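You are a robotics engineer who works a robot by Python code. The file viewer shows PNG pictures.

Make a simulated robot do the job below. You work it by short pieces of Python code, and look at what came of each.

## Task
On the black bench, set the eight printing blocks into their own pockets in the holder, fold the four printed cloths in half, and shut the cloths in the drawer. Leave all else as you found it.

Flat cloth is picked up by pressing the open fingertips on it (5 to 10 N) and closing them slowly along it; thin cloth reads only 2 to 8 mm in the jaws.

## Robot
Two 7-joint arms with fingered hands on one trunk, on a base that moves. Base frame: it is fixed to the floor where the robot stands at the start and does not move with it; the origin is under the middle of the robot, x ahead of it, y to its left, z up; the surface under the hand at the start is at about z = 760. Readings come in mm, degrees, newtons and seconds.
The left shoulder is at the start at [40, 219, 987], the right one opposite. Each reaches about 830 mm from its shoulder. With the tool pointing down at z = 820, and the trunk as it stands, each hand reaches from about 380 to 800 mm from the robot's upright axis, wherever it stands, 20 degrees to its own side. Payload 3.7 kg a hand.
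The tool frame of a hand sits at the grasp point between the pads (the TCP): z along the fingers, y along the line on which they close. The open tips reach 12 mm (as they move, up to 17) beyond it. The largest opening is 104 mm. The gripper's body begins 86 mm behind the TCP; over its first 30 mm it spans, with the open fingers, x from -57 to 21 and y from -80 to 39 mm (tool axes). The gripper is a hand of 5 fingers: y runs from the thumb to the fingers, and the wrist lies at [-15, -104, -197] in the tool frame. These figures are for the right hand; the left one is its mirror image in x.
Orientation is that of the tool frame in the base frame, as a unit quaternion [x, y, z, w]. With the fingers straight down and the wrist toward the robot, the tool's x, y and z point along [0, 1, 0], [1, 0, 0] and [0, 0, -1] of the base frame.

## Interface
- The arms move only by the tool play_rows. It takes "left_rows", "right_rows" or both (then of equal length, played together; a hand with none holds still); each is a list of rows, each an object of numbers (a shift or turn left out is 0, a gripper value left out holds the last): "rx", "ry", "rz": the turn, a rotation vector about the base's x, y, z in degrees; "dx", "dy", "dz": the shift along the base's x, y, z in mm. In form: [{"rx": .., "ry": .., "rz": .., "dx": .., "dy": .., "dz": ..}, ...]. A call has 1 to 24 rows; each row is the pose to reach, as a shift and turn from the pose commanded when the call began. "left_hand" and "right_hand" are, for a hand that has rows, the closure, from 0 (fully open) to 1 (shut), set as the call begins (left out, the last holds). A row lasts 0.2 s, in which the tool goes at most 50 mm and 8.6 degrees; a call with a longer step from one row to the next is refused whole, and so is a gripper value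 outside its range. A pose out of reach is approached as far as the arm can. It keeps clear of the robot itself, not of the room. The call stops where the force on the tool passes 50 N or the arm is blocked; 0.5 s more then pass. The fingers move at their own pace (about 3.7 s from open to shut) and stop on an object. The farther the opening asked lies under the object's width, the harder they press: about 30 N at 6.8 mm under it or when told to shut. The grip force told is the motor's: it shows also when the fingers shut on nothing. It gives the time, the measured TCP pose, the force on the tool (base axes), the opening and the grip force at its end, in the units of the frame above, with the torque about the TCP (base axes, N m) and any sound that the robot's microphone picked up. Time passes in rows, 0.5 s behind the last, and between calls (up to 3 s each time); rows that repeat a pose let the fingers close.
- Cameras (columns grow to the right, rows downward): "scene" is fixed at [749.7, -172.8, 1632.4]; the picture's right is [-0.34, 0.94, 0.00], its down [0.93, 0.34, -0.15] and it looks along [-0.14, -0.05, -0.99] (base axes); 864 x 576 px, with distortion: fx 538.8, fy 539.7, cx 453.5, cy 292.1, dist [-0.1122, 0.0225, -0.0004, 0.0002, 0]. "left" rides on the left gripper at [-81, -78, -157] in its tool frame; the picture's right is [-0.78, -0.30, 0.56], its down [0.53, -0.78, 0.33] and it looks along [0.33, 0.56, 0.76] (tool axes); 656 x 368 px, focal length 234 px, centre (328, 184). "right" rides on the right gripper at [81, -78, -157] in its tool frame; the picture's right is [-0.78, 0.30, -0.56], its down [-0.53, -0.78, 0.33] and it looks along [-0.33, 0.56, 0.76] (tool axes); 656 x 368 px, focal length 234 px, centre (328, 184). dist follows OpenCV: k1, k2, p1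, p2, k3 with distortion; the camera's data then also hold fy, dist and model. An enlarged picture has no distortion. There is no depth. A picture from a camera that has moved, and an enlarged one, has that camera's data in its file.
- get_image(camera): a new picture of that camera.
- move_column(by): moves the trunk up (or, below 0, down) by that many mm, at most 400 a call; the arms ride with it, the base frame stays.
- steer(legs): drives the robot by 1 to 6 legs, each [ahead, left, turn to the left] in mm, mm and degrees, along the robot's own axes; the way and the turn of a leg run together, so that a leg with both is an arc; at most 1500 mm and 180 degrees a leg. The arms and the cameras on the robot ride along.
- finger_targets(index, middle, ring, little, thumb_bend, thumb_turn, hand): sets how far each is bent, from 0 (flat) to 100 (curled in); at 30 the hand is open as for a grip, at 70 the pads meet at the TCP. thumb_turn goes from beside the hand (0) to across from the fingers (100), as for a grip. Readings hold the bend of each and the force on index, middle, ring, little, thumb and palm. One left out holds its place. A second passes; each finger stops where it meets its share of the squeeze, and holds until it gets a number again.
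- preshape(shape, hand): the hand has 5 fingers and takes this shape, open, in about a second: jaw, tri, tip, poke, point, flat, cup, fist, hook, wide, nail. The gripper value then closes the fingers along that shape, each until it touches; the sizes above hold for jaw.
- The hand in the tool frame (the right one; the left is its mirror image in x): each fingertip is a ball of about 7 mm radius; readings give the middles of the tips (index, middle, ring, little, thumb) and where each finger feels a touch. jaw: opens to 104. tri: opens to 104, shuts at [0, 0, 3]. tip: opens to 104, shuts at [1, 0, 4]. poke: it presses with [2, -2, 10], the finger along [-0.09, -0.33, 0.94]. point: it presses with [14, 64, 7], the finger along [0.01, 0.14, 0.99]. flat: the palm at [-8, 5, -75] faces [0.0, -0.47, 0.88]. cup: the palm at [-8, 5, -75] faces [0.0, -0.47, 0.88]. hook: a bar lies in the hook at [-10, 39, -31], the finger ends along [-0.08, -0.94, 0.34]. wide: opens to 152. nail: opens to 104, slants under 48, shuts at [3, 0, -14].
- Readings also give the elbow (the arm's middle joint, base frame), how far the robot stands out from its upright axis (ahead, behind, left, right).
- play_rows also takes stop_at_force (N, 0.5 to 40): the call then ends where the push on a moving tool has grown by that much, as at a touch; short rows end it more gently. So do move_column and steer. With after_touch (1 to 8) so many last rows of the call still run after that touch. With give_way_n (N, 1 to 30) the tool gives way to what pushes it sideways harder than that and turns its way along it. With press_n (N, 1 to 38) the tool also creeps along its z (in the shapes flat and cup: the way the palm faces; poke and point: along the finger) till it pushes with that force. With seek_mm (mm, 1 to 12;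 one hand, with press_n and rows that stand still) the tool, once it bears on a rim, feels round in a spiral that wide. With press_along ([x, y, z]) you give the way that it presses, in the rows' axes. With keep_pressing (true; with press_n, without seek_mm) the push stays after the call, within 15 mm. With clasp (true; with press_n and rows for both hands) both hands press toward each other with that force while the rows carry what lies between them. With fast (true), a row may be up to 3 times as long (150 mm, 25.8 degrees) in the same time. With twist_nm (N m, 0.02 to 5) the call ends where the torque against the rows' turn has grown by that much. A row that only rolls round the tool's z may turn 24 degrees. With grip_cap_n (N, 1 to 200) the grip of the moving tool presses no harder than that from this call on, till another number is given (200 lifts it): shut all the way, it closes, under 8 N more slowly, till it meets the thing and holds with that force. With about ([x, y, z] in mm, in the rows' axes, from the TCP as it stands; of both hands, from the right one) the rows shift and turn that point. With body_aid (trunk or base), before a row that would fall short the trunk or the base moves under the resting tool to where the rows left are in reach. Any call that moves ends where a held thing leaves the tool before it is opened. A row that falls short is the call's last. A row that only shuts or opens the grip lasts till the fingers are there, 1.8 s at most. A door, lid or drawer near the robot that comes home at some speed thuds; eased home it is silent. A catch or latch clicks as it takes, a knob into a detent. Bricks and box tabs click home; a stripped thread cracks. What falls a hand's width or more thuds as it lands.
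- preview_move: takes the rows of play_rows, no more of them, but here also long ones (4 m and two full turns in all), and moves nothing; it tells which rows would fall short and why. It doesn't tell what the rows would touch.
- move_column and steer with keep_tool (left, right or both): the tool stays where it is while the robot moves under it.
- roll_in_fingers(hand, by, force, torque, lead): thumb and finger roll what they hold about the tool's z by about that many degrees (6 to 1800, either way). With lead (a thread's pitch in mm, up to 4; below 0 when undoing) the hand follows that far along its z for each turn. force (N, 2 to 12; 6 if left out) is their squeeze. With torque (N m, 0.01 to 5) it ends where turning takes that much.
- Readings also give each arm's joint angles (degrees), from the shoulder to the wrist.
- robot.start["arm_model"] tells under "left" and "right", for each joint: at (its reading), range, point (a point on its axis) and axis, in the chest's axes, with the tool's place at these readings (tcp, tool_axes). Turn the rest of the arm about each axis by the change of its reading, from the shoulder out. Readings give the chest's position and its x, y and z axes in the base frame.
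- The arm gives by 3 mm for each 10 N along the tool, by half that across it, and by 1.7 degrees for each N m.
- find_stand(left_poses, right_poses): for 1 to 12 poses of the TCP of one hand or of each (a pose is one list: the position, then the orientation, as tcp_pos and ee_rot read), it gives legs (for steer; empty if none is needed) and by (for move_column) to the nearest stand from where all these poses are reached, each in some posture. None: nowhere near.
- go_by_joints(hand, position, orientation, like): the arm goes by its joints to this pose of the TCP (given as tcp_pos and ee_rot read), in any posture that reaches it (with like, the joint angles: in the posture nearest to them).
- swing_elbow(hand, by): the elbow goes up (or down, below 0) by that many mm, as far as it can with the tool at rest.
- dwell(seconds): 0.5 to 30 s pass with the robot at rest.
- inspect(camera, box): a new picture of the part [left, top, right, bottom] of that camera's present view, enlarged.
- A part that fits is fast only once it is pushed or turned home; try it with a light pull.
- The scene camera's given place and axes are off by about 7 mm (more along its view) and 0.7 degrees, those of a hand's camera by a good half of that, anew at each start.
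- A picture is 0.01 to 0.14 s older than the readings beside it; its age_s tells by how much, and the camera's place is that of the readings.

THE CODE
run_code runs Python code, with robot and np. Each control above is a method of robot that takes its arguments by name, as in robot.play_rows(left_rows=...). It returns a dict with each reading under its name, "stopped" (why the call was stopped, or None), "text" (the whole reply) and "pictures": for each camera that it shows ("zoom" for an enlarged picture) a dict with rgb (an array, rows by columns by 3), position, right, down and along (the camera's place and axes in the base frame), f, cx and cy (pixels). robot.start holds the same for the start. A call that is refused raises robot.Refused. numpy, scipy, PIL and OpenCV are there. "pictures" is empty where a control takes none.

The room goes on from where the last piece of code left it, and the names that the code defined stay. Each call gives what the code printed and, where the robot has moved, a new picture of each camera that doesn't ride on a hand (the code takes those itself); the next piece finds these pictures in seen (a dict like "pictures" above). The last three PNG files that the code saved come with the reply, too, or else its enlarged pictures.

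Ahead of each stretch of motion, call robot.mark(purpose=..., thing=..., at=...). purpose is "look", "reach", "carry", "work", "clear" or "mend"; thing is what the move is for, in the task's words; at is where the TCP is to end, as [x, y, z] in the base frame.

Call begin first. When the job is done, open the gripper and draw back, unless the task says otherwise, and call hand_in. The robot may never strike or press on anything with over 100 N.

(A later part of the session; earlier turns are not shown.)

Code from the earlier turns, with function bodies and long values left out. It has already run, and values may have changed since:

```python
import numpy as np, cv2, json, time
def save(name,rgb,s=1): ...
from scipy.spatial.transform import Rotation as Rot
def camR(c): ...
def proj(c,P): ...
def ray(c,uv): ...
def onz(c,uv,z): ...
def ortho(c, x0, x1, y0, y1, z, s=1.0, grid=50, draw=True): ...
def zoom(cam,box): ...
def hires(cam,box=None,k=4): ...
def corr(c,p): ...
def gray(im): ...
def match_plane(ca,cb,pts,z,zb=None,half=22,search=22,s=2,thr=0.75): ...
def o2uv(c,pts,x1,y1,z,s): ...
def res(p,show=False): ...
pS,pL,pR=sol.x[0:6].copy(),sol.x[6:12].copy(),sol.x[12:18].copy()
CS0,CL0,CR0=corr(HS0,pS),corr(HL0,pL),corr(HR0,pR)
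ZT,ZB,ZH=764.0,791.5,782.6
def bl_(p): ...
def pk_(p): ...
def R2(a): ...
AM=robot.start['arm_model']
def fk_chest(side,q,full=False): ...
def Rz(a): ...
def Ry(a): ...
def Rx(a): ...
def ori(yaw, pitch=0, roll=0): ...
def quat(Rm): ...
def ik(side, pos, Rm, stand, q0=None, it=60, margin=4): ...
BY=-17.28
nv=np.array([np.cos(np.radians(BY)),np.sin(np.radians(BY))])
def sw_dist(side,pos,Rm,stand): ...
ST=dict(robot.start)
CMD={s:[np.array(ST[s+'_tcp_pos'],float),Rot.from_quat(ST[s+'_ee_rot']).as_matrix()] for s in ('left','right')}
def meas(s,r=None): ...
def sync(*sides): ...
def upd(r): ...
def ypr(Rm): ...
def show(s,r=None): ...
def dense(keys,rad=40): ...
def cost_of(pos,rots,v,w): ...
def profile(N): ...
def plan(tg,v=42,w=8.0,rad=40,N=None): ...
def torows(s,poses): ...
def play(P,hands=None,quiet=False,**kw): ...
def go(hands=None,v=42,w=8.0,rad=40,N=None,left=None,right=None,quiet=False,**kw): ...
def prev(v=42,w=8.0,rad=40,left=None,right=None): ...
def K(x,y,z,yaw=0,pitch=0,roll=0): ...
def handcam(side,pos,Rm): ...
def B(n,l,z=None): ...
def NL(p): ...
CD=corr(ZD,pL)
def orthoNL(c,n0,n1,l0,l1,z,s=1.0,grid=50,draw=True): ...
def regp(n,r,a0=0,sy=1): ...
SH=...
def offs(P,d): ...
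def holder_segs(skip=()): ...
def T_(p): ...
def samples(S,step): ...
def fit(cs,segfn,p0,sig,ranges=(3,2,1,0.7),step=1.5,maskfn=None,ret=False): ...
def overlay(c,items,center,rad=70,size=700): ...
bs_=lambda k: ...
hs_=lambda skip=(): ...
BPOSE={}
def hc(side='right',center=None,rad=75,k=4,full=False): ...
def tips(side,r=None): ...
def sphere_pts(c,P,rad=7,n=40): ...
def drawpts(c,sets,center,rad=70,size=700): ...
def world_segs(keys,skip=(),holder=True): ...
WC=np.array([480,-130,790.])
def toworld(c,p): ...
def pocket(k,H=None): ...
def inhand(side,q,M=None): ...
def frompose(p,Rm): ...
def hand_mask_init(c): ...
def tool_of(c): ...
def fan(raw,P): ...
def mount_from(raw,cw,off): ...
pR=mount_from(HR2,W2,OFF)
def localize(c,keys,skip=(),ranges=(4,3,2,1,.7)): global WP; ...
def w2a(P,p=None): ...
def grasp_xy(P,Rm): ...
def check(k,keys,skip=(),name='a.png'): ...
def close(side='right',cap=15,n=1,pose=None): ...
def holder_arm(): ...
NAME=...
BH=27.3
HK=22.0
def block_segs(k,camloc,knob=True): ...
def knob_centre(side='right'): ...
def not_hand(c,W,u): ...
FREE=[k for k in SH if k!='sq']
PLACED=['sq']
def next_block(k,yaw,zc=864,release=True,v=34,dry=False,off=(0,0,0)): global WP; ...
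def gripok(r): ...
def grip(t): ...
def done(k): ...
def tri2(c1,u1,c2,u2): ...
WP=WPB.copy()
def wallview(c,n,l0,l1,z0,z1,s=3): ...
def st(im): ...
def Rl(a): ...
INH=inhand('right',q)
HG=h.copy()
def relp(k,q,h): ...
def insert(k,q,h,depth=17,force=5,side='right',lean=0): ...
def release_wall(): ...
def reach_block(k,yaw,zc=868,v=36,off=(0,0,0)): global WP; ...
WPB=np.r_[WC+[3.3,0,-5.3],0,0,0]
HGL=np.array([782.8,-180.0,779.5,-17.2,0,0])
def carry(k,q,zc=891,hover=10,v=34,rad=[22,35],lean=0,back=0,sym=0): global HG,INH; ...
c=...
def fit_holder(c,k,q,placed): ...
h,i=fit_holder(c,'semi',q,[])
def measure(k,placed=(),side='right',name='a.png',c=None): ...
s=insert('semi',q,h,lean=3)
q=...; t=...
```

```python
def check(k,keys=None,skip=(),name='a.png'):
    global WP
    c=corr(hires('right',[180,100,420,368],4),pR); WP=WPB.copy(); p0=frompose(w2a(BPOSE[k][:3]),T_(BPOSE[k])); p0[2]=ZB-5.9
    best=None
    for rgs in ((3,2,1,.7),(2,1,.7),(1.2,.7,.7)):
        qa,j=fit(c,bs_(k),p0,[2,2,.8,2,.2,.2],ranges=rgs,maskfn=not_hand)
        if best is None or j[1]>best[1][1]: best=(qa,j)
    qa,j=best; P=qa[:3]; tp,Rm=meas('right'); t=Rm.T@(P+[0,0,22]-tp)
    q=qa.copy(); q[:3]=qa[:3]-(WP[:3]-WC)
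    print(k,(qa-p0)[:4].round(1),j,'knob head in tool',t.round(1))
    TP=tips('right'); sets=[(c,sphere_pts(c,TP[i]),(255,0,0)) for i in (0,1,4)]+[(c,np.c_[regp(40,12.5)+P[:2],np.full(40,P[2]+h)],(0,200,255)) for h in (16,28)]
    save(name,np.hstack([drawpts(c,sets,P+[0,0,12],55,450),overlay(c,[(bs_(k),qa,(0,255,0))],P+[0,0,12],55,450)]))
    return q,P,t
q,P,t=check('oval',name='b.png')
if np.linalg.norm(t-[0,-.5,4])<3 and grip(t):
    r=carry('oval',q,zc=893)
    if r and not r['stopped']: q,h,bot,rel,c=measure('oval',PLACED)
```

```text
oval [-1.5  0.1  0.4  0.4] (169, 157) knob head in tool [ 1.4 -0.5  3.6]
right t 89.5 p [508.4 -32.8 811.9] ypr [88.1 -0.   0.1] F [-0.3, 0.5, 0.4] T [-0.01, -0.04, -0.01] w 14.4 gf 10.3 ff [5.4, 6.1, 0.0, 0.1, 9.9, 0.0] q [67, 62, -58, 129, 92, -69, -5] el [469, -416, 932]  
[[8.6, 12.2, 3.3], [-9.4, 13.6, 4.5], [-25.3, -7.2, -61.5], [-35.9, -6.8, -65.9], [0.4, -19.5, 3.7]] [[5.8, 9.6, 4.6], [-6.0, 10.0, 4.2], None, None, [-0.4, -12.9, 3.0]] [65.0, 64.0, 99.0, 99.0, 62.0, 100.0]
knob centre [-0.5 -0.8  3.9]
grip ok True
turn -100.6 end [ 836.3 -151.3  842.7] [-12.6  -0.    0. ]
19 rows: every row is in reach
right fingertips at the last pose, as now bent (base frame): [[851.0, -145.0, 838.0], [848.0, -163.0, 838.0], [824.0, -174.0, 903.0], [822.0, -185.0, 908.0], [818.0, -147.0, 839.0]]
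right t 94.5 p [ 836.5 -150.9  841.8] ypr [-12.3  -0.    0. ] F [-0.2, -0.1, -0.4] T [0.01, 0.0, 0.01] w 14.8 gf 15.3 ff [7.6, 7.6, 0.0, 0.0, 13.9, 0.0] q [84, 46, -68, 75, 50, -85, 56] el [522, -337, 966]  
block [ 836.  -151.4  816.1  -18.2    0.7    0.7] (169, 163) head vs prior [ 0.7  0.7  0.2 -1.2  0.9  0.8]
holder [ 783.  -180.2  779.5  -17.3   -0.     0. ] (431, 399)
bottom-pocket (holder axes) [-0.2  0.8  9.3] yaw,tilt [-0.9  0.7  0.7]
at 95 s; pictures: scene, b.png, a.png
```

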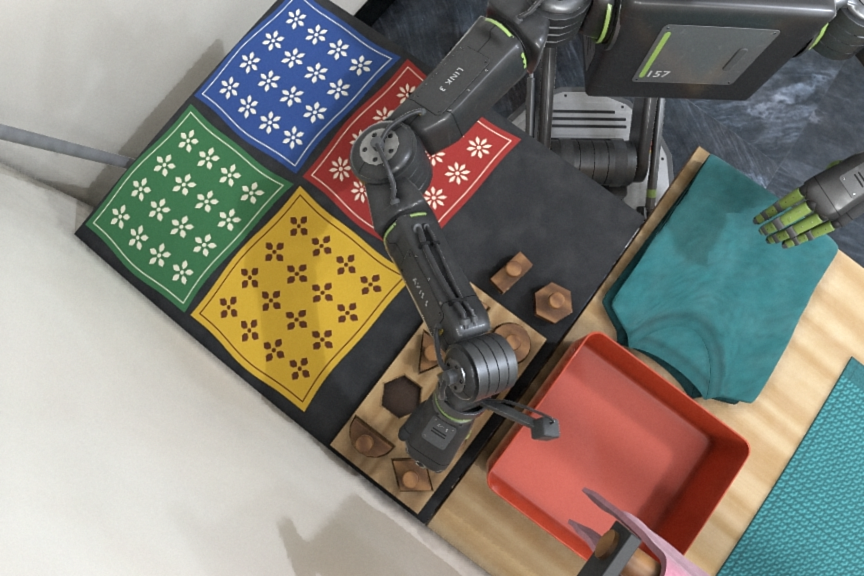

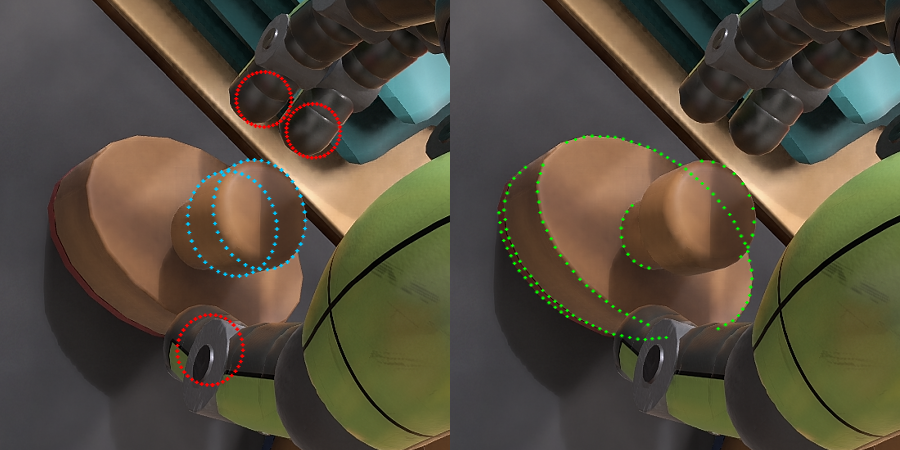

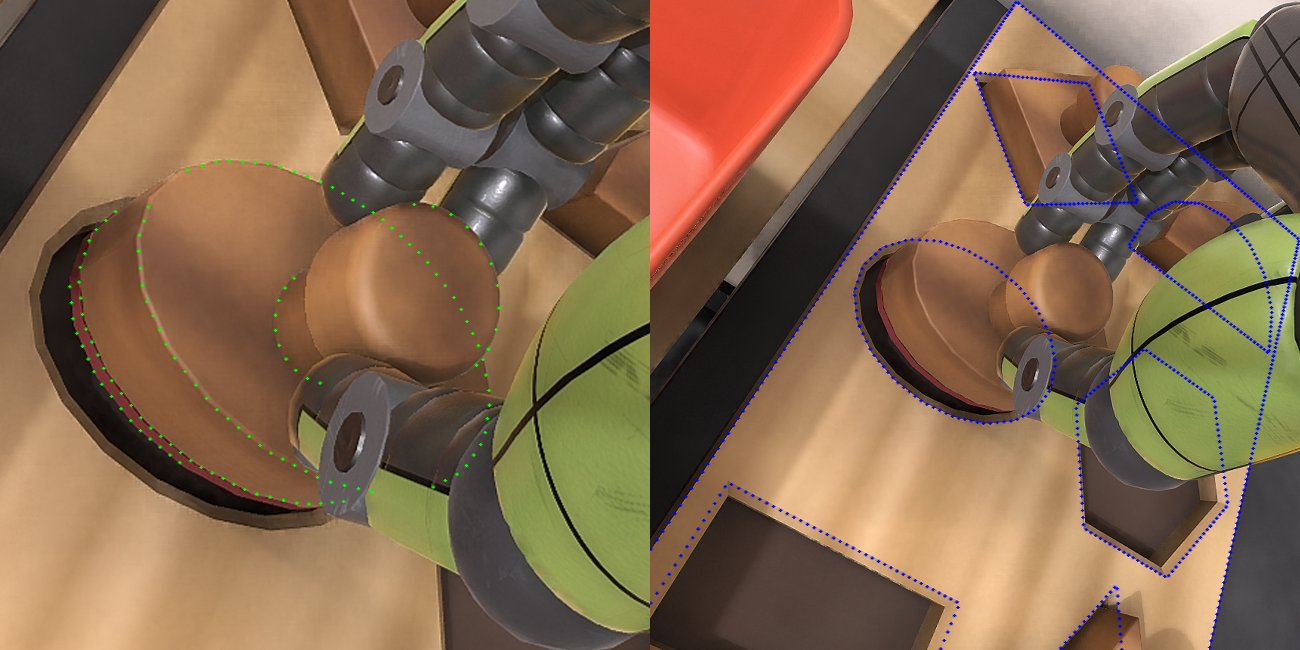

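```python
s=insert('oval',q,h)
if s>11:
    done('oval'); WPB=np.r_[WC+[2.6,0.3,-5.4],0,0,0]; r=next_block('hex',-12,zc=872)
    if r: q,P,t=check('hex')
```

```text
right t 96.7 p [ 835.5 -151.3  819.4] ypr [-11.4   0.4  -0.8] F [-0.4, -0.2, 1.3] T [0.02, -0.07, 0.01] w 16.0 gf 14.5 ff [8.2, 8.0, 0.0, 0.1, 14.1, 0.1] q [81, 46, -69, 76, 48, -83, 57] el [520, -340, 956] STOP stopped in row 7 (right hand): the force on the tool changed by as much as was asked; the commanded pose now lies on the row's line, as far along as the tool got
sunk 13.1 xy off [-0.4  0.2]
12 rows: every row is in reach
right fingertips at the last pose, as now bent (base frame): [[606.0, -53.0, 808.0], [603.0, -71.0, 808.0], [582.0, -83.0, 877.0], [579.0, -94.0, 883.0], [574.0, -55.0, 809.0]]
right t 101.1 p [590.7 -58.8 812.1] ypr [-12.2   0.1   0.3] F [-0.1, -0.1, 0.2] T [0.02, 0.0, 0.01] w 46.5 gf 0.1 ff [0.0, 0.1, 0.0, 0.0, 0.0, 0.1] q [97, 48, -92, 128, 61, -103, 109] el [519, -344, 1010]  
hex [ 1.8 -1.3  1.9  0.1] (249, 221) knob head in tool [-1.   1.7  2.6]
at 101 s; pictures: scene, a.png
```

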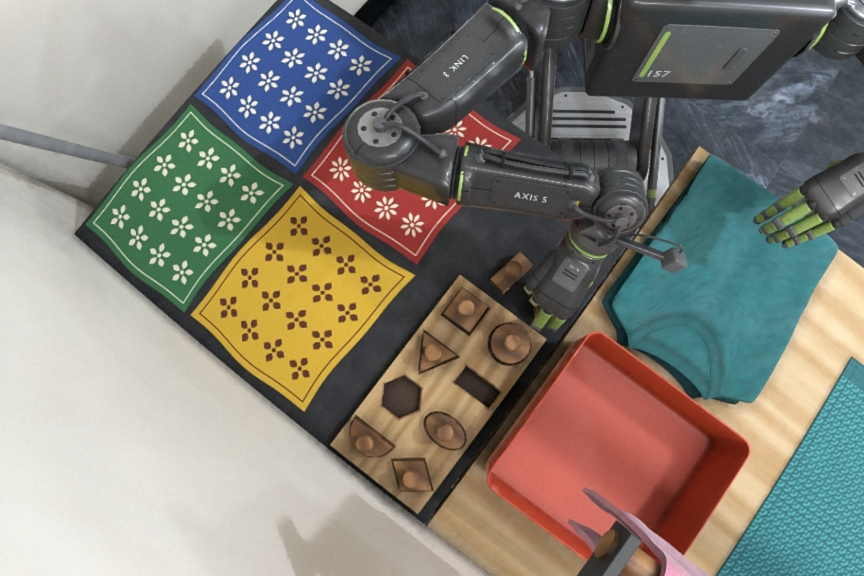

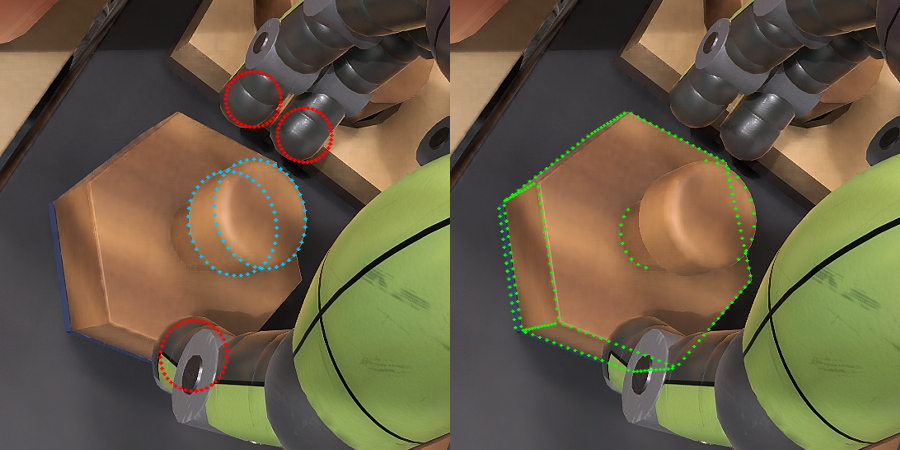

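```python
if grip(t):
    r=carry('hex',q,zc=893)
    if r and not r['stopped']: q,h,bot,rel,c=measure('hex',PLACED)
```

```text
right t 102.9 p [592.9 -59.8 813.4] ypr [-12.2   0.1   0.3] F [-0.3, 0.0, 0.1] T [0.0, -0.01, 0.01] w 15.4 gf 14.7 ff [6.5, 7.0, 0.1, 0.0, 14.0, 0.1] q [97, 48, -92, 128, 61, -103, 108] el [518, -346, 1010]  
[[8.6, 12.3, 4.2], [-8.6, 14.0, 3.9], [-24.6, -7.1, -61.4], [-35.8, -7.5, -65.6], [-0.2, -18.7, 2.9]] [[6.0, 9.2, 4.7], [-6.7, 9.8, 4.9], None, None, [-0.1, -12.7, 2.9]] [65.0, 64.0, 99.0, 99.0, 62.0, 100.0]
knob centre [-0.9 -0.7  4.2]
grip ok True
turn -9.9 end [ 811.3 -232.7  842.7] [-21.9  -0.    0. ]
13 rows: every row is in reach
right fingertips at the last pose, as now bent (base frame): [[827.0, -229.0, 838.0], [821.0, -246.0, 838.0], [795.0, -253.0, 903.0], [791.0, -264.0, 908.0], [795.0, -226.0, 839.0]]
right t 106.0 p [ 811.8 -233.5  842.5] ypr [-22.   -0.3   0.1] F [-0.4, -0.1, -0.7] T [0.02, -0.06, 0.04] w 15.2 gf 15.9 ff [7.0, 7.0, 0.1, 0.1, 14.2, 0.0] q [98, 59, -92, 83, 60, -81, 68] el [488, -399, 1010]  
block [ 811.  -234.2  817.3  -17.9   -0.2    0.6] (254, 245) head vs prior [ 0.3 -0.7  0.7 -0.8  0.   0.1]
holder [ 784.4 -181.3  779.   -17.4   -0.1   -0.1] (446, 413)
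bottom-pocket (holder axes) [-0.9  0.2 10.8] yaw,tilt [-0.5 -0.1  0.7]
at 106 s; pictures: scene, a.png
```

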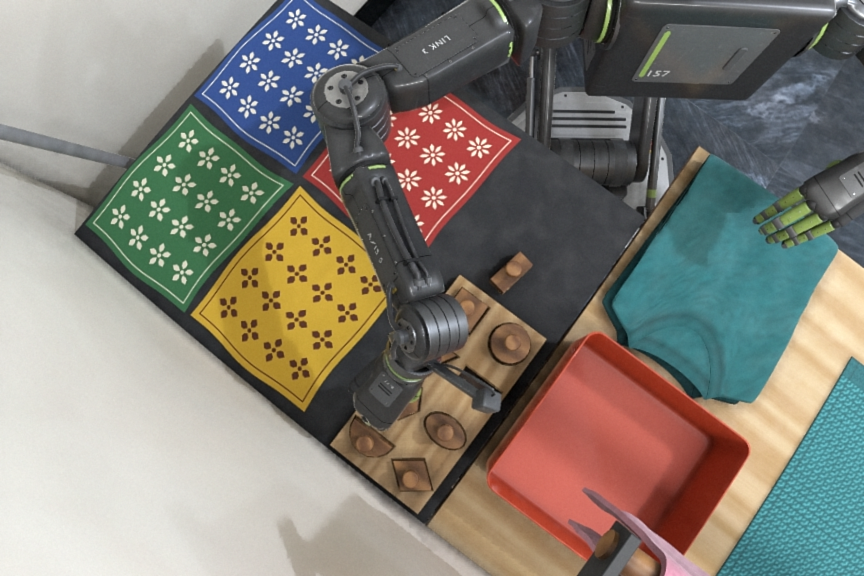

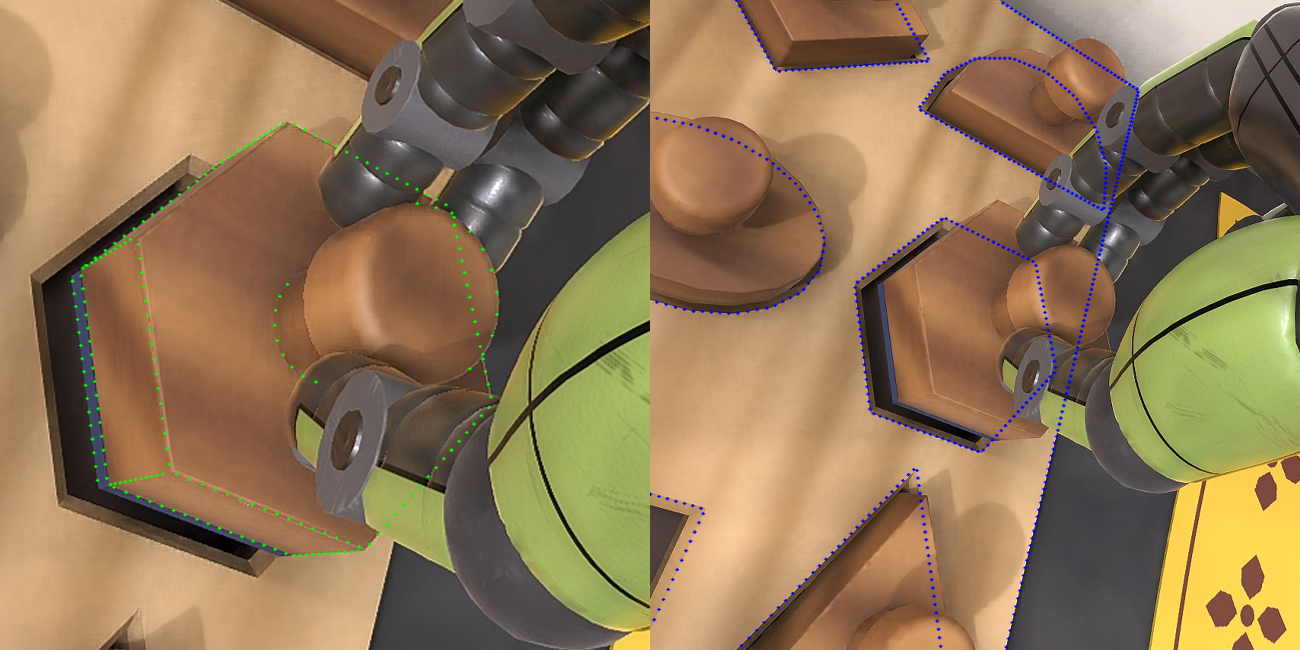

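```python
s=insert('hex',q,h)
if s>11:
    done('hex'); WPB=np.r_[WC+[3.2,-0.4,-5.0],0,0,0]; r=next_block('rect',68,zc=872)
    if r: q,P,t=check('rect')
```

```text
right t 108.1 p [ 811.3 -233.5  819.5] ypr [-21.5   0.4   0.2] F [-0.2, -0.2, 1.0] T [0.02, -0.04, 0.02] w 15.2 gf 15.3 ff [7.3, 7.5, 0.0, 0.0, 14.8, 0.1] q [95, 60, -92, 85, 58, -78, 69] el [486, -402, 1000] STOP stopped in row 7 (right hand): the force on the tool changed by as much as was asked; the commanded pose now lies on the row's line, as far along as the tool got
sunk 12.2 xy off [-0.4 -0.4]
17 rows: every row is in reach
right fingertips at the last pose, as now bent (base frame): [[564.0, -121.0, 808.0], [581.0, -127.0, 808.0], [589.0, -150.0, 878.0], [600.0, -156.0, 882.0], [561.0, -153.0, 809.0]]
right t 114.1 p [ 567.4 -136.9  812.4] ypr [67.9  0.1  0.2] F [-0.5, 0.0, 0.1] T [0.0, -0.05, -0.02] w 46.4 gf 0.1 ff [0.0, 0.0, 0.0, 0.0, 0.1, 0.0] q [88, 83, -82, 126, 97, -58, -6] el [390, -489, 985]  
rect [-0.3  0.3  1.   0.2] (257, 204) knob head in tool [ 0.8 -1.   3.8]
at 114 s; pictures: scene, a.png
```

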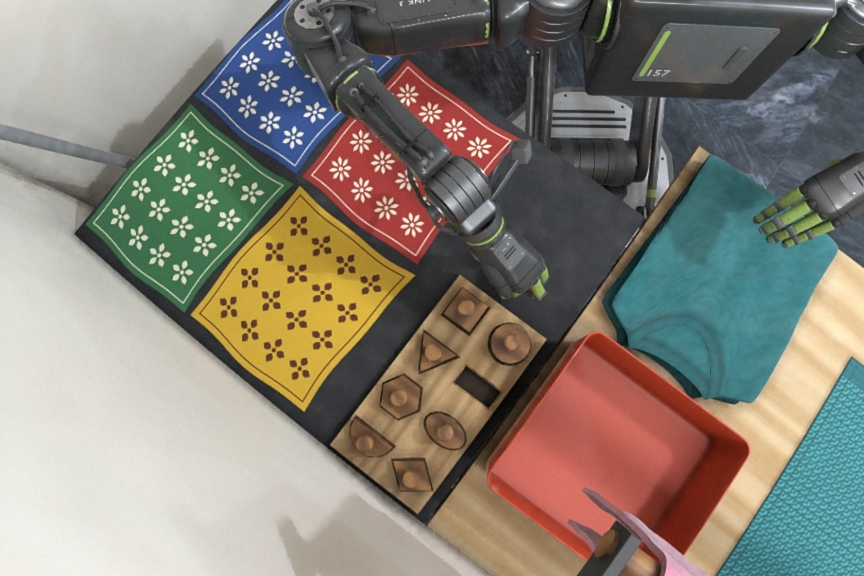

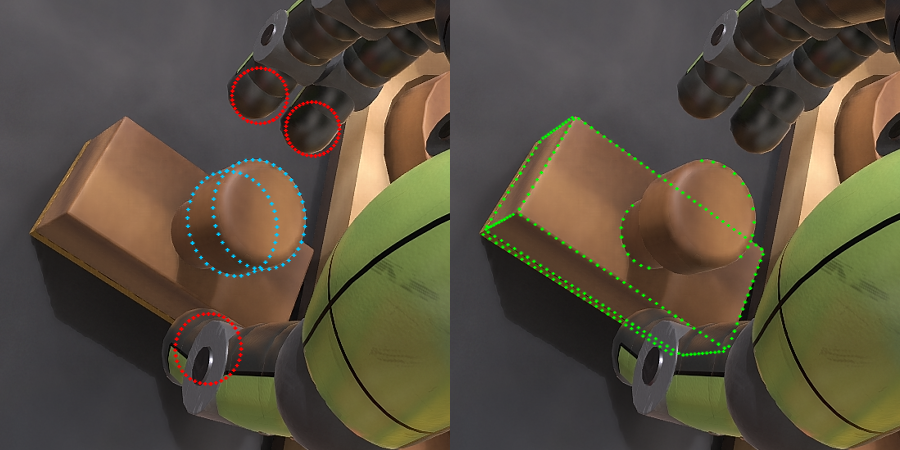

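```python
if grip(t):
    r=carry('rect',q,zc=893,rad=[20,28])
    if r and not r['stopped']: q,h,bot,rel,c=measure('rect',PLACED)
```

```text
right t 116.0 p [ 567.5 -136.9  812.4] ypr [67.9  0.1  0.2] F [-0.2, 0.0, -0.1] T [0.01, -0.02, -0.02] w 16.1 gf 11.9 ff [6.3, 5.0, 0.1, 0.1, 10.7, 0.0] q [88, 83, -82, 126, 97, -58, -6] el [390, -489, 985]  
[[8.4, 14.4, 4.0], [-8.5, 14.2, 4.2], [-25.4, -7.4, -61.0], [-35.3, -8.3, -67.0], [0.0, -18.0, 3.3]] [[7.7, 10.5, 3.9], [-6.1, 9.3, 3.8], None, None, [-1.2, -12.6, 3.2]] [64.0, 65.0, 99.0, 100.0, 62.0, 100.0]
knob centre [ 1.5 -0.4  3.6]
grip ok True
turn -80.0 end [ 756.  -127.8  842.6] [-12.  -0.   0.]
16 rows: every row is in reach
right fingertips at the last pose, as now bent (base frame): [[772.0, -122.0, 838.0], [769.0, -138.0, 838.0], [744.0, -150.0, 903.0], [741.0, -161.0, 909.0], [739.0, -124.0, 839.0]]
right t 120.3 p [ 756.7 -127.8  842.1] ypr [-12.    0.1   0.1] F [-0.3, -0.1, -0.4] T [0.01, -0.03, 0.01] w 14.4 gf 14.5 ff [7.5, 6.9, 0.0, 0.0, 14.2, 0.0] q [98, 54, -91, 97, 59, -85, 76] el [503, -374, 1013]  
block [ 755.9 -127.6  816.8  -16.2   -1.1    1.7] (257, 252) head vs prior [-0.2 -0.   0.5  0.9 -0.9  1.7]
holder [ 782.7 -182.   779.7  -17.4   -0.    -0.2] (536, 495)
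bottom-pocket (holder axes) [-0.7  0.6 10. ] yaw,tilt [ 1.2 -1.   1.9]
at 120 s; pictures: scene, a.png
```

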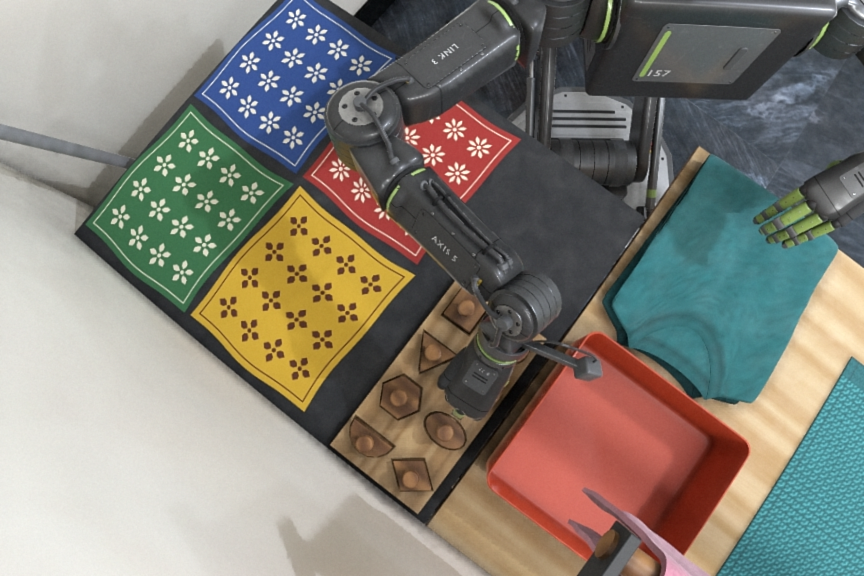

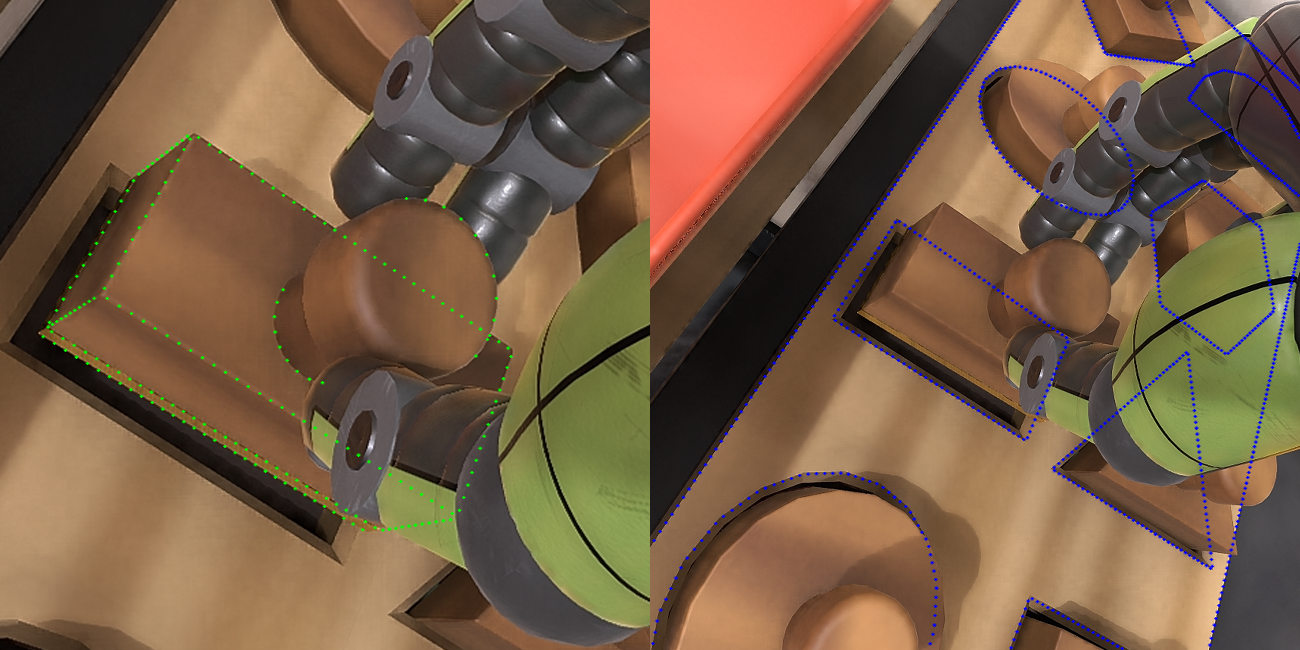

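```python
s=insert('rect',q,h)
if s>11: done('rect')
# cloths in bench axes, from pictures taken earlier
save('a.png',orthoNL(corr(hires('scene',[60,0,540,430],3),pS),330,1000,-680,20,765,1.6,50))
save('b.png',orthoNL(CS0,330,1000,-680,20,765,1.6,50))
HL2=hires('left',None,2); save('c.png',(HL2['rgb']/255.)**0.8*255)
```

```text
right t 122.4 p [ 755.4 -128.1  820.1] ypr [-13.3   1.2   0.8] F [0.0, 0.2, 0.7] T [-0.02, 0.02, -0.01] w 14.4 gf 14.8 ff [7.6, 7.1, 0.0, 0.0, 14.6, 0.0] q [96, 54, -93, 99, 56, -83, 80] el [502, -377, 1006] STOP stopped in row 7 (right hand): the force on the tool changed by as much as was asked; the commanded pose now lies on the row's line, as far along as the tool got
sunk 12.0 xy off [0.3 0.8]
at 122 s; pictures: scene, a.png, b.png, c.png
```

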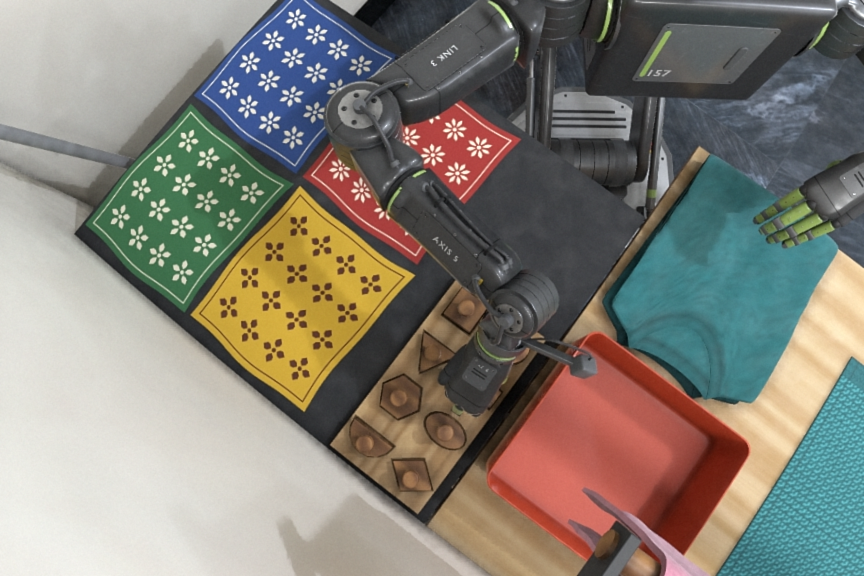

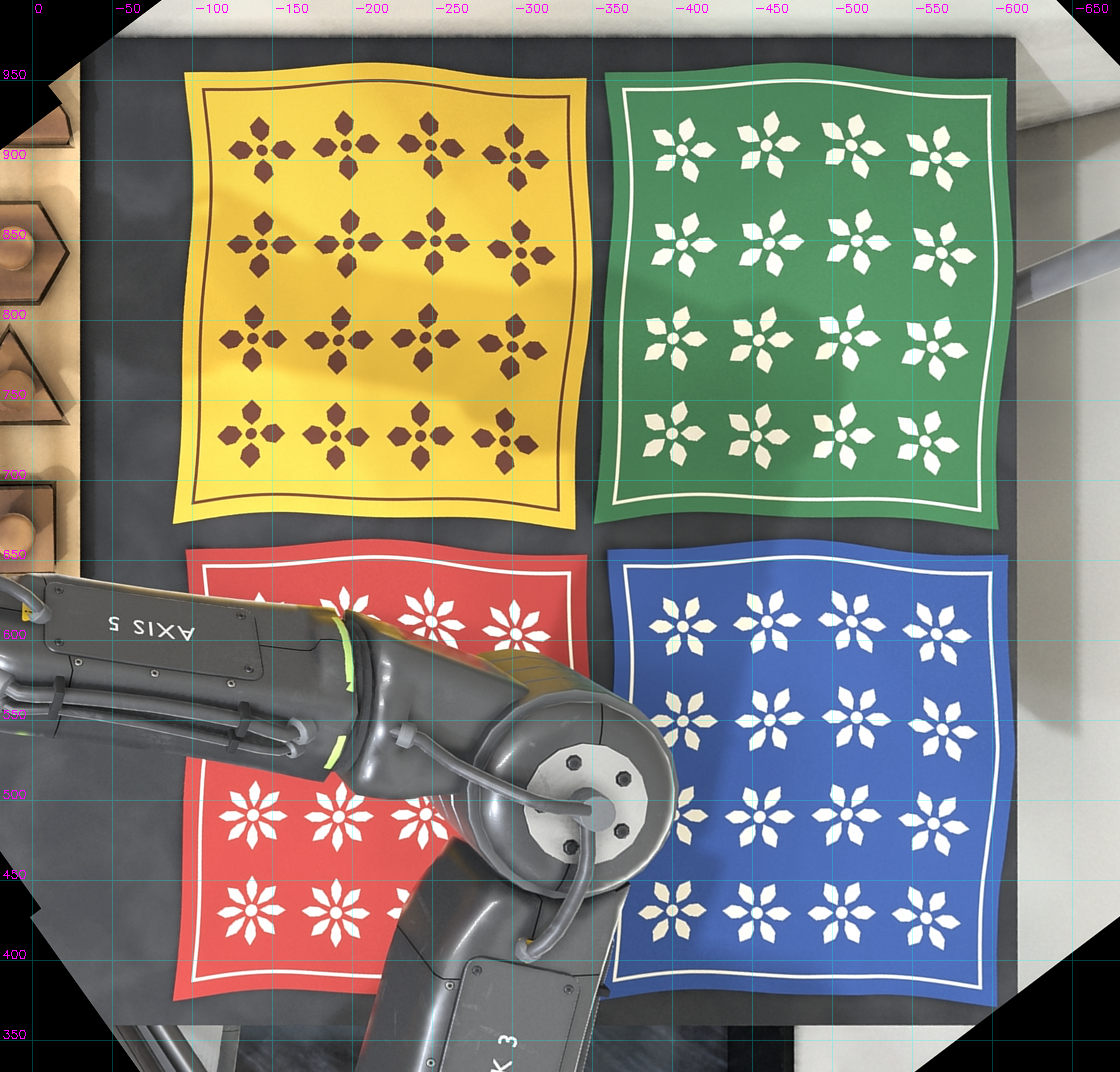

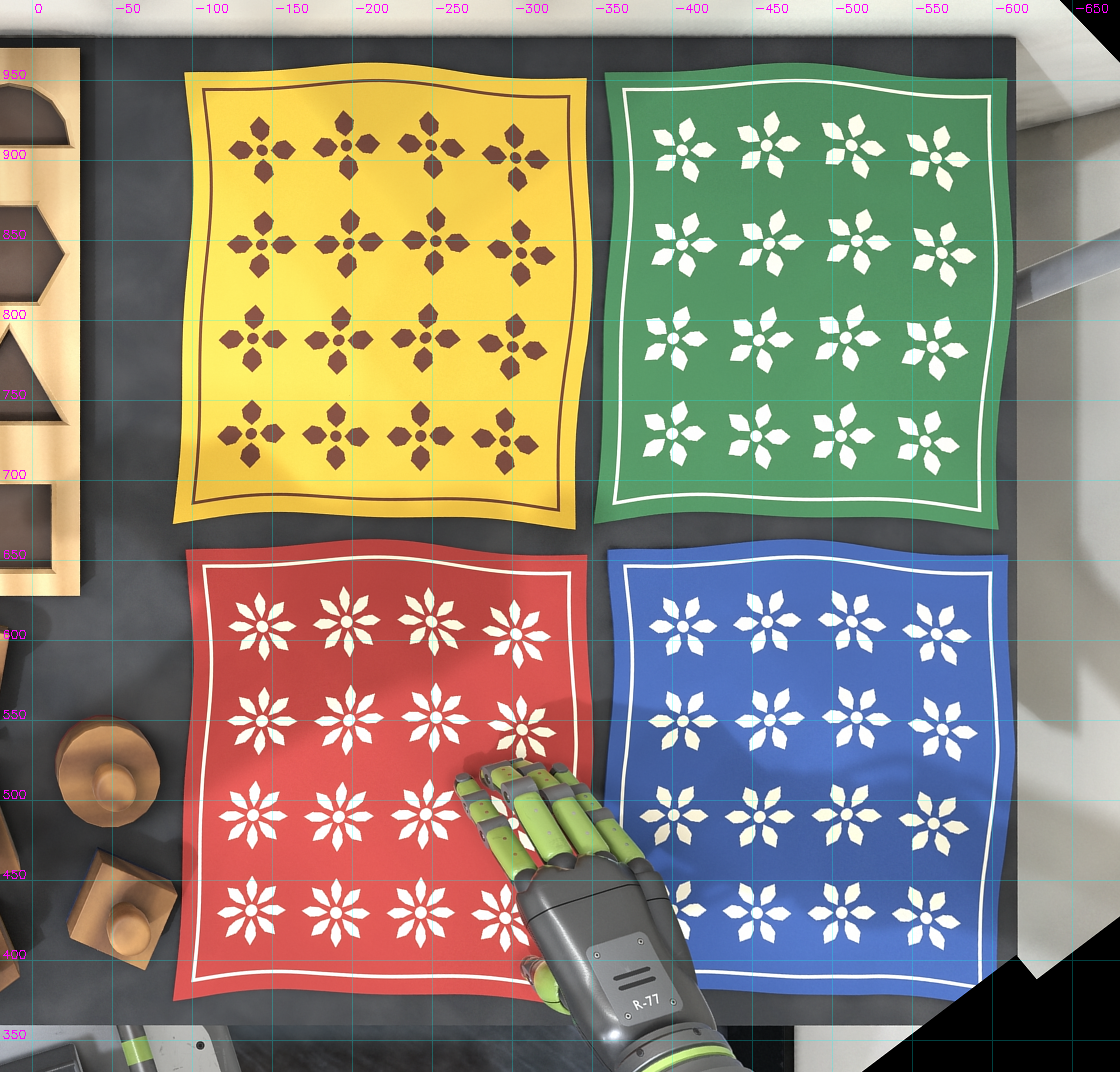

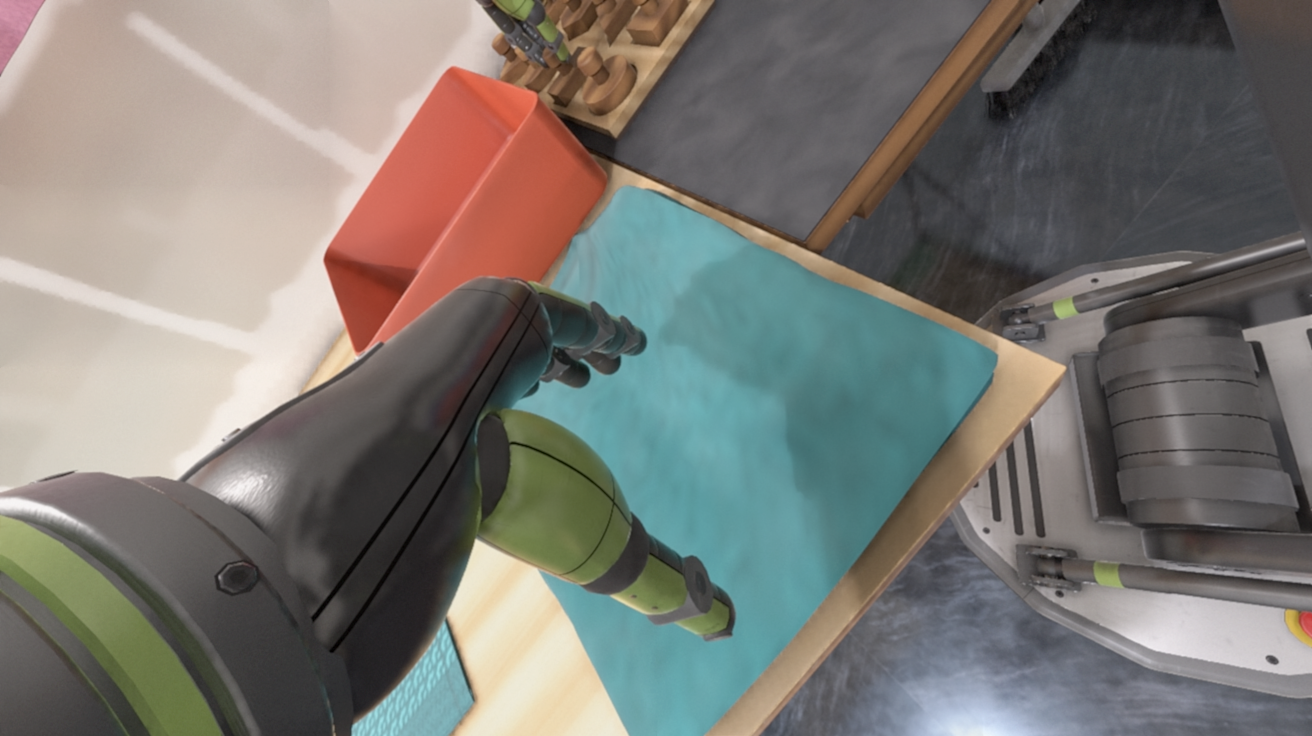

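```python
def onN(c,uv,n):
    d=ray(c,uv); p=np.asarray(c['position']); t=(n-p[:2]@nv)/(d[:,:2]@nv); P=p+d*t[:,None]; return np.c_[NL(P),P[:,2]]
pts={'front left-bottom':(218,770),'front left top':(178,740),'post in':(358,268),'post elbow':(410,260),'2nd post in':(462,12),'2nd elbow':(522,8),'top edge lower':(280,500),'front lower':(318,500)}
for k,u in pts.items(): print(k,[onN(CD,[u],n_)[0].round().tolist() for n_ in (320,340,360,380)])
CL2=corr(HL2,pL)
P,e=tri2(CD,(218,770),CL2,(868,217)); print(NL(P).round(),P[2].round(),e)
def BK(n,l,z,yaw=0,pitch=0,roll=0): return (B(n,l,z),ori(BY+yaw,pitch,roll))
def SB(n,l,hrel,cz): p=B(n,l); return (p[0],p[1],BY+hrel,cz)
Q0={'right':[84,55,-62,110,64,-88,56],'left':[84,55,-62,110,-64,88,-56]}
def feas(side,k,stand):
    q,e=ik(side,k[0],k[1],stand,Q0[side],80,3); a,b,pts,_=fk_chest(side,q,True); el=Rz(stand[2])@pts[3]+[stand[0],stand[1],stand[3]]
    return q,e,np.r_[NL(el),el[2]]
for st in [(180,-245,-12,1130),(160,-245,-10,1100),(190,-245,-10,1170)]:
    print('stand',st); S=SB(*st)
    for nm,n0,l0,n1,l1 in [('red',516,-218,410,-150),('blue',516,-481,410,-415),('yellow',813,-218,570,-170),('green',813,-481,570,-430)]:
        out=[]
        for side,sg in (('left',1),('right',-1)):
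            for k in (BK(n0,l0+sg*105,770),BK(n0,l0+sg*105,900),BK(n1,l1+sg*105,775,0,20)):
                q,e,el=feas(side,k,S); out.append('%s%d/%d/%d'%('X' if e>1 else '',sw_dist(side,k[0],k[1],S),q[3],abs(q[5])))
        print('  ',nm,out)
```

```text
front left-bottom [[320.0, 120.0, 759.0], [340.0, 108.0, 729.0], [360.0, 97.0, 699.0], [380.0, 86.0, 670.0]]
front left top [[320.0, 122.0, 784.0], [340.0, 111.0, 757.0], [360.0, 100.0, 730.0], [380.0, 88.0, 702.0]]
post in [[320.0, -38.0, 786.0], [340.0, -66.0, 759.0], [360.0, -93.0, 731.0], [380.0, -121.0, 704.0]]
post elbow [[320.0, -64.0, 761.0], [340.0, -94.0, 731.0], [360.0, -124.0, 701.0], [380.0, -154.0, 671.0]]
2nd post in [[320.0, -137.0, 783.0], [340.0, -175.0, 756.0], [360.0, -212.0, 729.0], [380.0, -250.0, 701.0]]
2nd elbow [[320.0, -174.0, 752.0], [340.0, -216.0, 721.0], [360.0, -258.0, 690.0], [380.0, -299.0, 660.0]]
top edge lower [[320.0, 39.0, 780.0], [340.0, 20.0, 752.0], [360.0, 0.0, 724.0], [380.0, -20.0, 697.0]]
front lower [[320.0, 26.0, 761.0], [340.0, 5.0, 731.0], [360.0, -16.0, 701.0], [380.0, -37.0, 672.0]]
[400.  75.] 640.0 1.0596649616572689
stand (180, -245, -12, 1130)
   red ['X227/141/82', 'X162/141/104', 'X206/141/112', '316/125/91', '273/134/103', '293/130/112']
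   blue ['389/107/98', '355/116/103', 'X328/125/112', '318/124/49', '275/133/63', 'X227/141/57']
   yellow ['477/84/58', '449/92/72', 'X249/141/99', '574/47/53', '552/58/68', '356/116/91']
   green ['572/48/61', '549/59/73', '367/113/108', '575/46/44', '553/58/59', '320/124/49']
stand (160, -245, -10, 1100)
   red ['X228/141/90', 'X185/141/102', 'X175/141/112', '311/126/93', '282/132/103', 'X277/134/112']
   blue ['392/107/96', '368/112/102', 'X312/127/112', '313/125/51', '284/132/67', 'X205/141/52']
   yellow ['494/79/59', '475/85/72', 'X243/141/90', '578/45/55', '563/53/69', '348/118/92']
   green ['588/38/60', '572/47/72', '365/113/105', '579/44/47', '563/52/62', '311/126/51']
stand (190, -245, -10, 1170)
   red ['X256/137/84', 'X173/141/102', 'X246/141/112', '326/123/88', '266/136/103', '319/124/111']
   blue ['409/103/95', '363/114/102', 'X357/119/112', '328/122/44', '268/135/56', '260/137/61']
   yellow ['490/80/54', '452/92/68', 'X281/131/99', '571/49/51', '538/64/66', '370/113/88']
   green ['584/40/56', '553/57/70', '392/107/103', '571/48/39', '539/63/56', '335/120/47']
at 122 s; pictures: none, as the robot has not moved
```

```python
Z0={s:fk_chest(s,np.zeros(7),True) for s in ('left','right')}
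for s in Z0: print(s,Z0[s][2].round(0).tolist(),Z0[s][3].round(2).tolist(),Z0[s][0].round(),Z0[s][1].round(2).tolist())
```

```text
left [[39.0, 153.0, 0.0], [39.0, 221.0, 0.0], [39.0, 221.0, -95.0], [59.0, 221.0, -317.0], [39.0, 220.0, -411.0], [40.0, 220.0, -610.0], [40.0, 220.0, -665.0]] [[0.0, -1.0, 0.0], [1.0, 0.0, 0.0], [-0.0, 0.0, 1.0], [0.0, -1.0, 0.0], [-0.0, 0.0, 1.0], [0.0, -1.0, 0.0], [-0.0, 0.0, 1.0]] [   4.  205. -830.] [[-0.0, 0.8, -0.6], [1.0, -0.0, -0.0], [-0.0, -0.6, -0.8]]
right [[39.0, -149.0, 1.0], [39.0, -217.0, 1.0], [39.0, -217.0, -94.0], [59.0, -218.0, -316.0], [40.0, -218.0, -410.0], [40.0, -218.0, -609.0], [40.0, -219.0, -664.0]] [[0.0, -1.0, 0.0], [-1.0, 0.0, -0.0], [0.0, -0.0, -1.0], [-0.0, -1.0, 0.0], [0.0, -0.0, -1.0], [-0.0, -1.0, 0.0], [0.0, -0.0, -1.0]] [   5. -204. -829.] [[0.0, 0.8, -0.6], [1.0, -0.0, -0.0], [-0.0, -0.6, -0.8]]
at 122 s; pictures: none, as the robot has not moved
```

```python
import warnings; warnings.filterwarnings('ignore')
UA=np.array([20,0,-317.5]); FA=np.array([-19.5,0,-293.]); q4s=np.linspace(2,160,400)
D4=np.array([np.linalg.norm(UA+Ry(-a)@FA) for a in q4s]); i0=D4.argmax()
def wrap(a): return (a+180)%360-180
def arm_solutions(side,pos,Rm,stand,psis=np.radians(np.arange(-30,150,6))):
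    s=1 if side=='left' else -1; Rb=Rz(stand[2]); org=np.array([stand[0],stand[1],stand[3]])
    Rt=Rb.T@Rm; w=Rb.T@(np.asarray(pos)+Rm@np.array([15*s,-104.5,-197.3])-org); sh=np.array([39.2,219*s,0]); d=w-sh; Ld=np.linalg.norm(d)
    if Ld>D4.max()-0.5 or Ld<D4[-1]: return None
    q4=np.interp(Ld,D4[i0:][::-1],q4s[i0:][::-1]); w0=UA+Ry(-q4)@FA; u0=w0/Ld; e0=UA-(UA@u0)*u0; e0/=np.linalg.norm(e0); F0=np.c_[u0,e0,np.cross(u0,e0)]
    u=d/Ld; dn=np.array([-0.3,0,-1.]); dn=dn-(dn@u)*u; dn/=np.linalg.norm(dn); ot=np.cross(dn,u)*(-s)
    if ot[1]*s<0 and abs(u[1])<0.7: ot=-ot
    E=np.cos(psis)[:,None]*dn+np.sin(psis)[:,None]*ot
    R3=np.stack([np.tile(u,(len(E),1)),E,np.cross(u,E)],-1)@F0.T
    a=Rot.from_matrix(R3).as_euler('YXZ',degrees=True); A=[np.c_[-a[:,0],s*a[:,1],s*a[:,2]],np.c_[wrap(-a[:,0]+180),s*wrap(180-a[:,1]),s*wrap(a[:,2]+180)]]
    Rw=np.transpose(R3@Ry(-q4),(0,2,1))@Rt@Z0[side][1].T; b=Rot.from_matrix(Rw).as_euler('ZYZ',degrees=True)
    W=[np.c_[s*b[:,0],-b[:,1],s*b[:,2]],np.c_[s*wrap(b[:,0]+180),b[:,1],s*wrap(b[:,2]+180)]]
    W=W[1] if side=='left' else W[0]      # the branch each arm is in now
    Q=np.vstack([np.c_[x,np.full(len(x),q4),W] for x in A]); EL=np.tile((R3@UA+sh)@Rb.T+org,(2,1))
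    rg=np.array(AM[side]['range']); mg=np.minimum(Q-rg[:,0],rg[:,1]-Q); mg[:,3]=min(144-q4,(q4-20)*0.6)
    return Q,EL,mg.min(1)
def best(side,k,stand,zmin=860):
    o=arm_solutions(side,k[0],k[1],stand)
    if o is None: return -99,None,None
    Q,EL,m=o; m=np.where((EL[:,2]>zmin)&(Q[:,1]>5),m,-50); i=m.argmax(); return m[i],Q[i],EL[i]
for s in ('left','right'):
    S=(117.5,-22.7,20.2,984); Q,EL,m=arm_solutions(s,*meas(s),S); i=np.linalg.norm(EL-ST[s+'_elbow'],axis=1).argmin(); print(Q[i].round(),ST[s+'_joint angles'])
def poses(n0,l0,n1,l1,half=107):
    return [(side,k) for side,sg in (('left',1),('right',-1)) for k in (BK(n0,l0+sg*half,770),BK(n0,l0+sg*half,895),BK(n1+130,l1+sg*half,890),BK(n1,l1+sg*half,772))]
def search(P,ns,ls,hs,zs,top=6):
    out=[]
    for n in ns:
        for l in ls:
            for h in hs:
                for z in zs:
                    S=SB(n,l,h,z); m=99
                    for side,k in P:
                        m=min(m,best(side,k,S)[0])
                        if m<-5: break
                    out.append((round(m,1),n,l,h,z))
    return sorted(out)[::-1][:top]
t0=time.time()
PA=poses(516,-218,400,-130)+poses(516,-481,400,-390)
PB=poses(813,-218,560,-170)+poses(813,-481,560,-430)
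print(search(PA,(-40,0,40,80),(-260,-230),(-20,-10,0),(990,1070,1150)))
print(search(PB,(160,190,220),(-260,-230),(-20,-10,0),(990,1070,1150)))
print(time.time()-t0)
```

```text
[  85.   69.  -56.  140.  -78.   74. -166.] [90.1, 69.9, -62.5, 140.6, -77.0, 71.1, -165.8]
[ 98.  54. -95.  99.  57. -82.  80.] [96.1, 54.3, -92.7, 99.0, 56.4, -83.3, 80.1]
[(np.float64(-4.4), 40, -230, -10, 1070), (np.float64(-5.1), 80, -260, -10, 1150), (np.float64(-5.2), 80, -260, 0, 1150), (np.float64(-6.0), 80, -230, -20, 1150), (np.float64(-6.7), 0, -260, -20, 990), (np.float64(-7.4), 40, -230, -10, 1150)]
[(np.float64(-5.3), 220, -230, 0, 990), (np.float64(-6.0), 220, -260, 0, 990), (np.float64(-6.1), 160, -260, -20, 1150), (np.float64(-6.3), 190, -260, -10, 1150), (np.float64(-6.8), 160, -230, -20, 1150), (np.float64(-7.1), 190, -230, -10, 990)]
0.5889277458190918
at 122 s; pictures: none, as the robot has not moved
```

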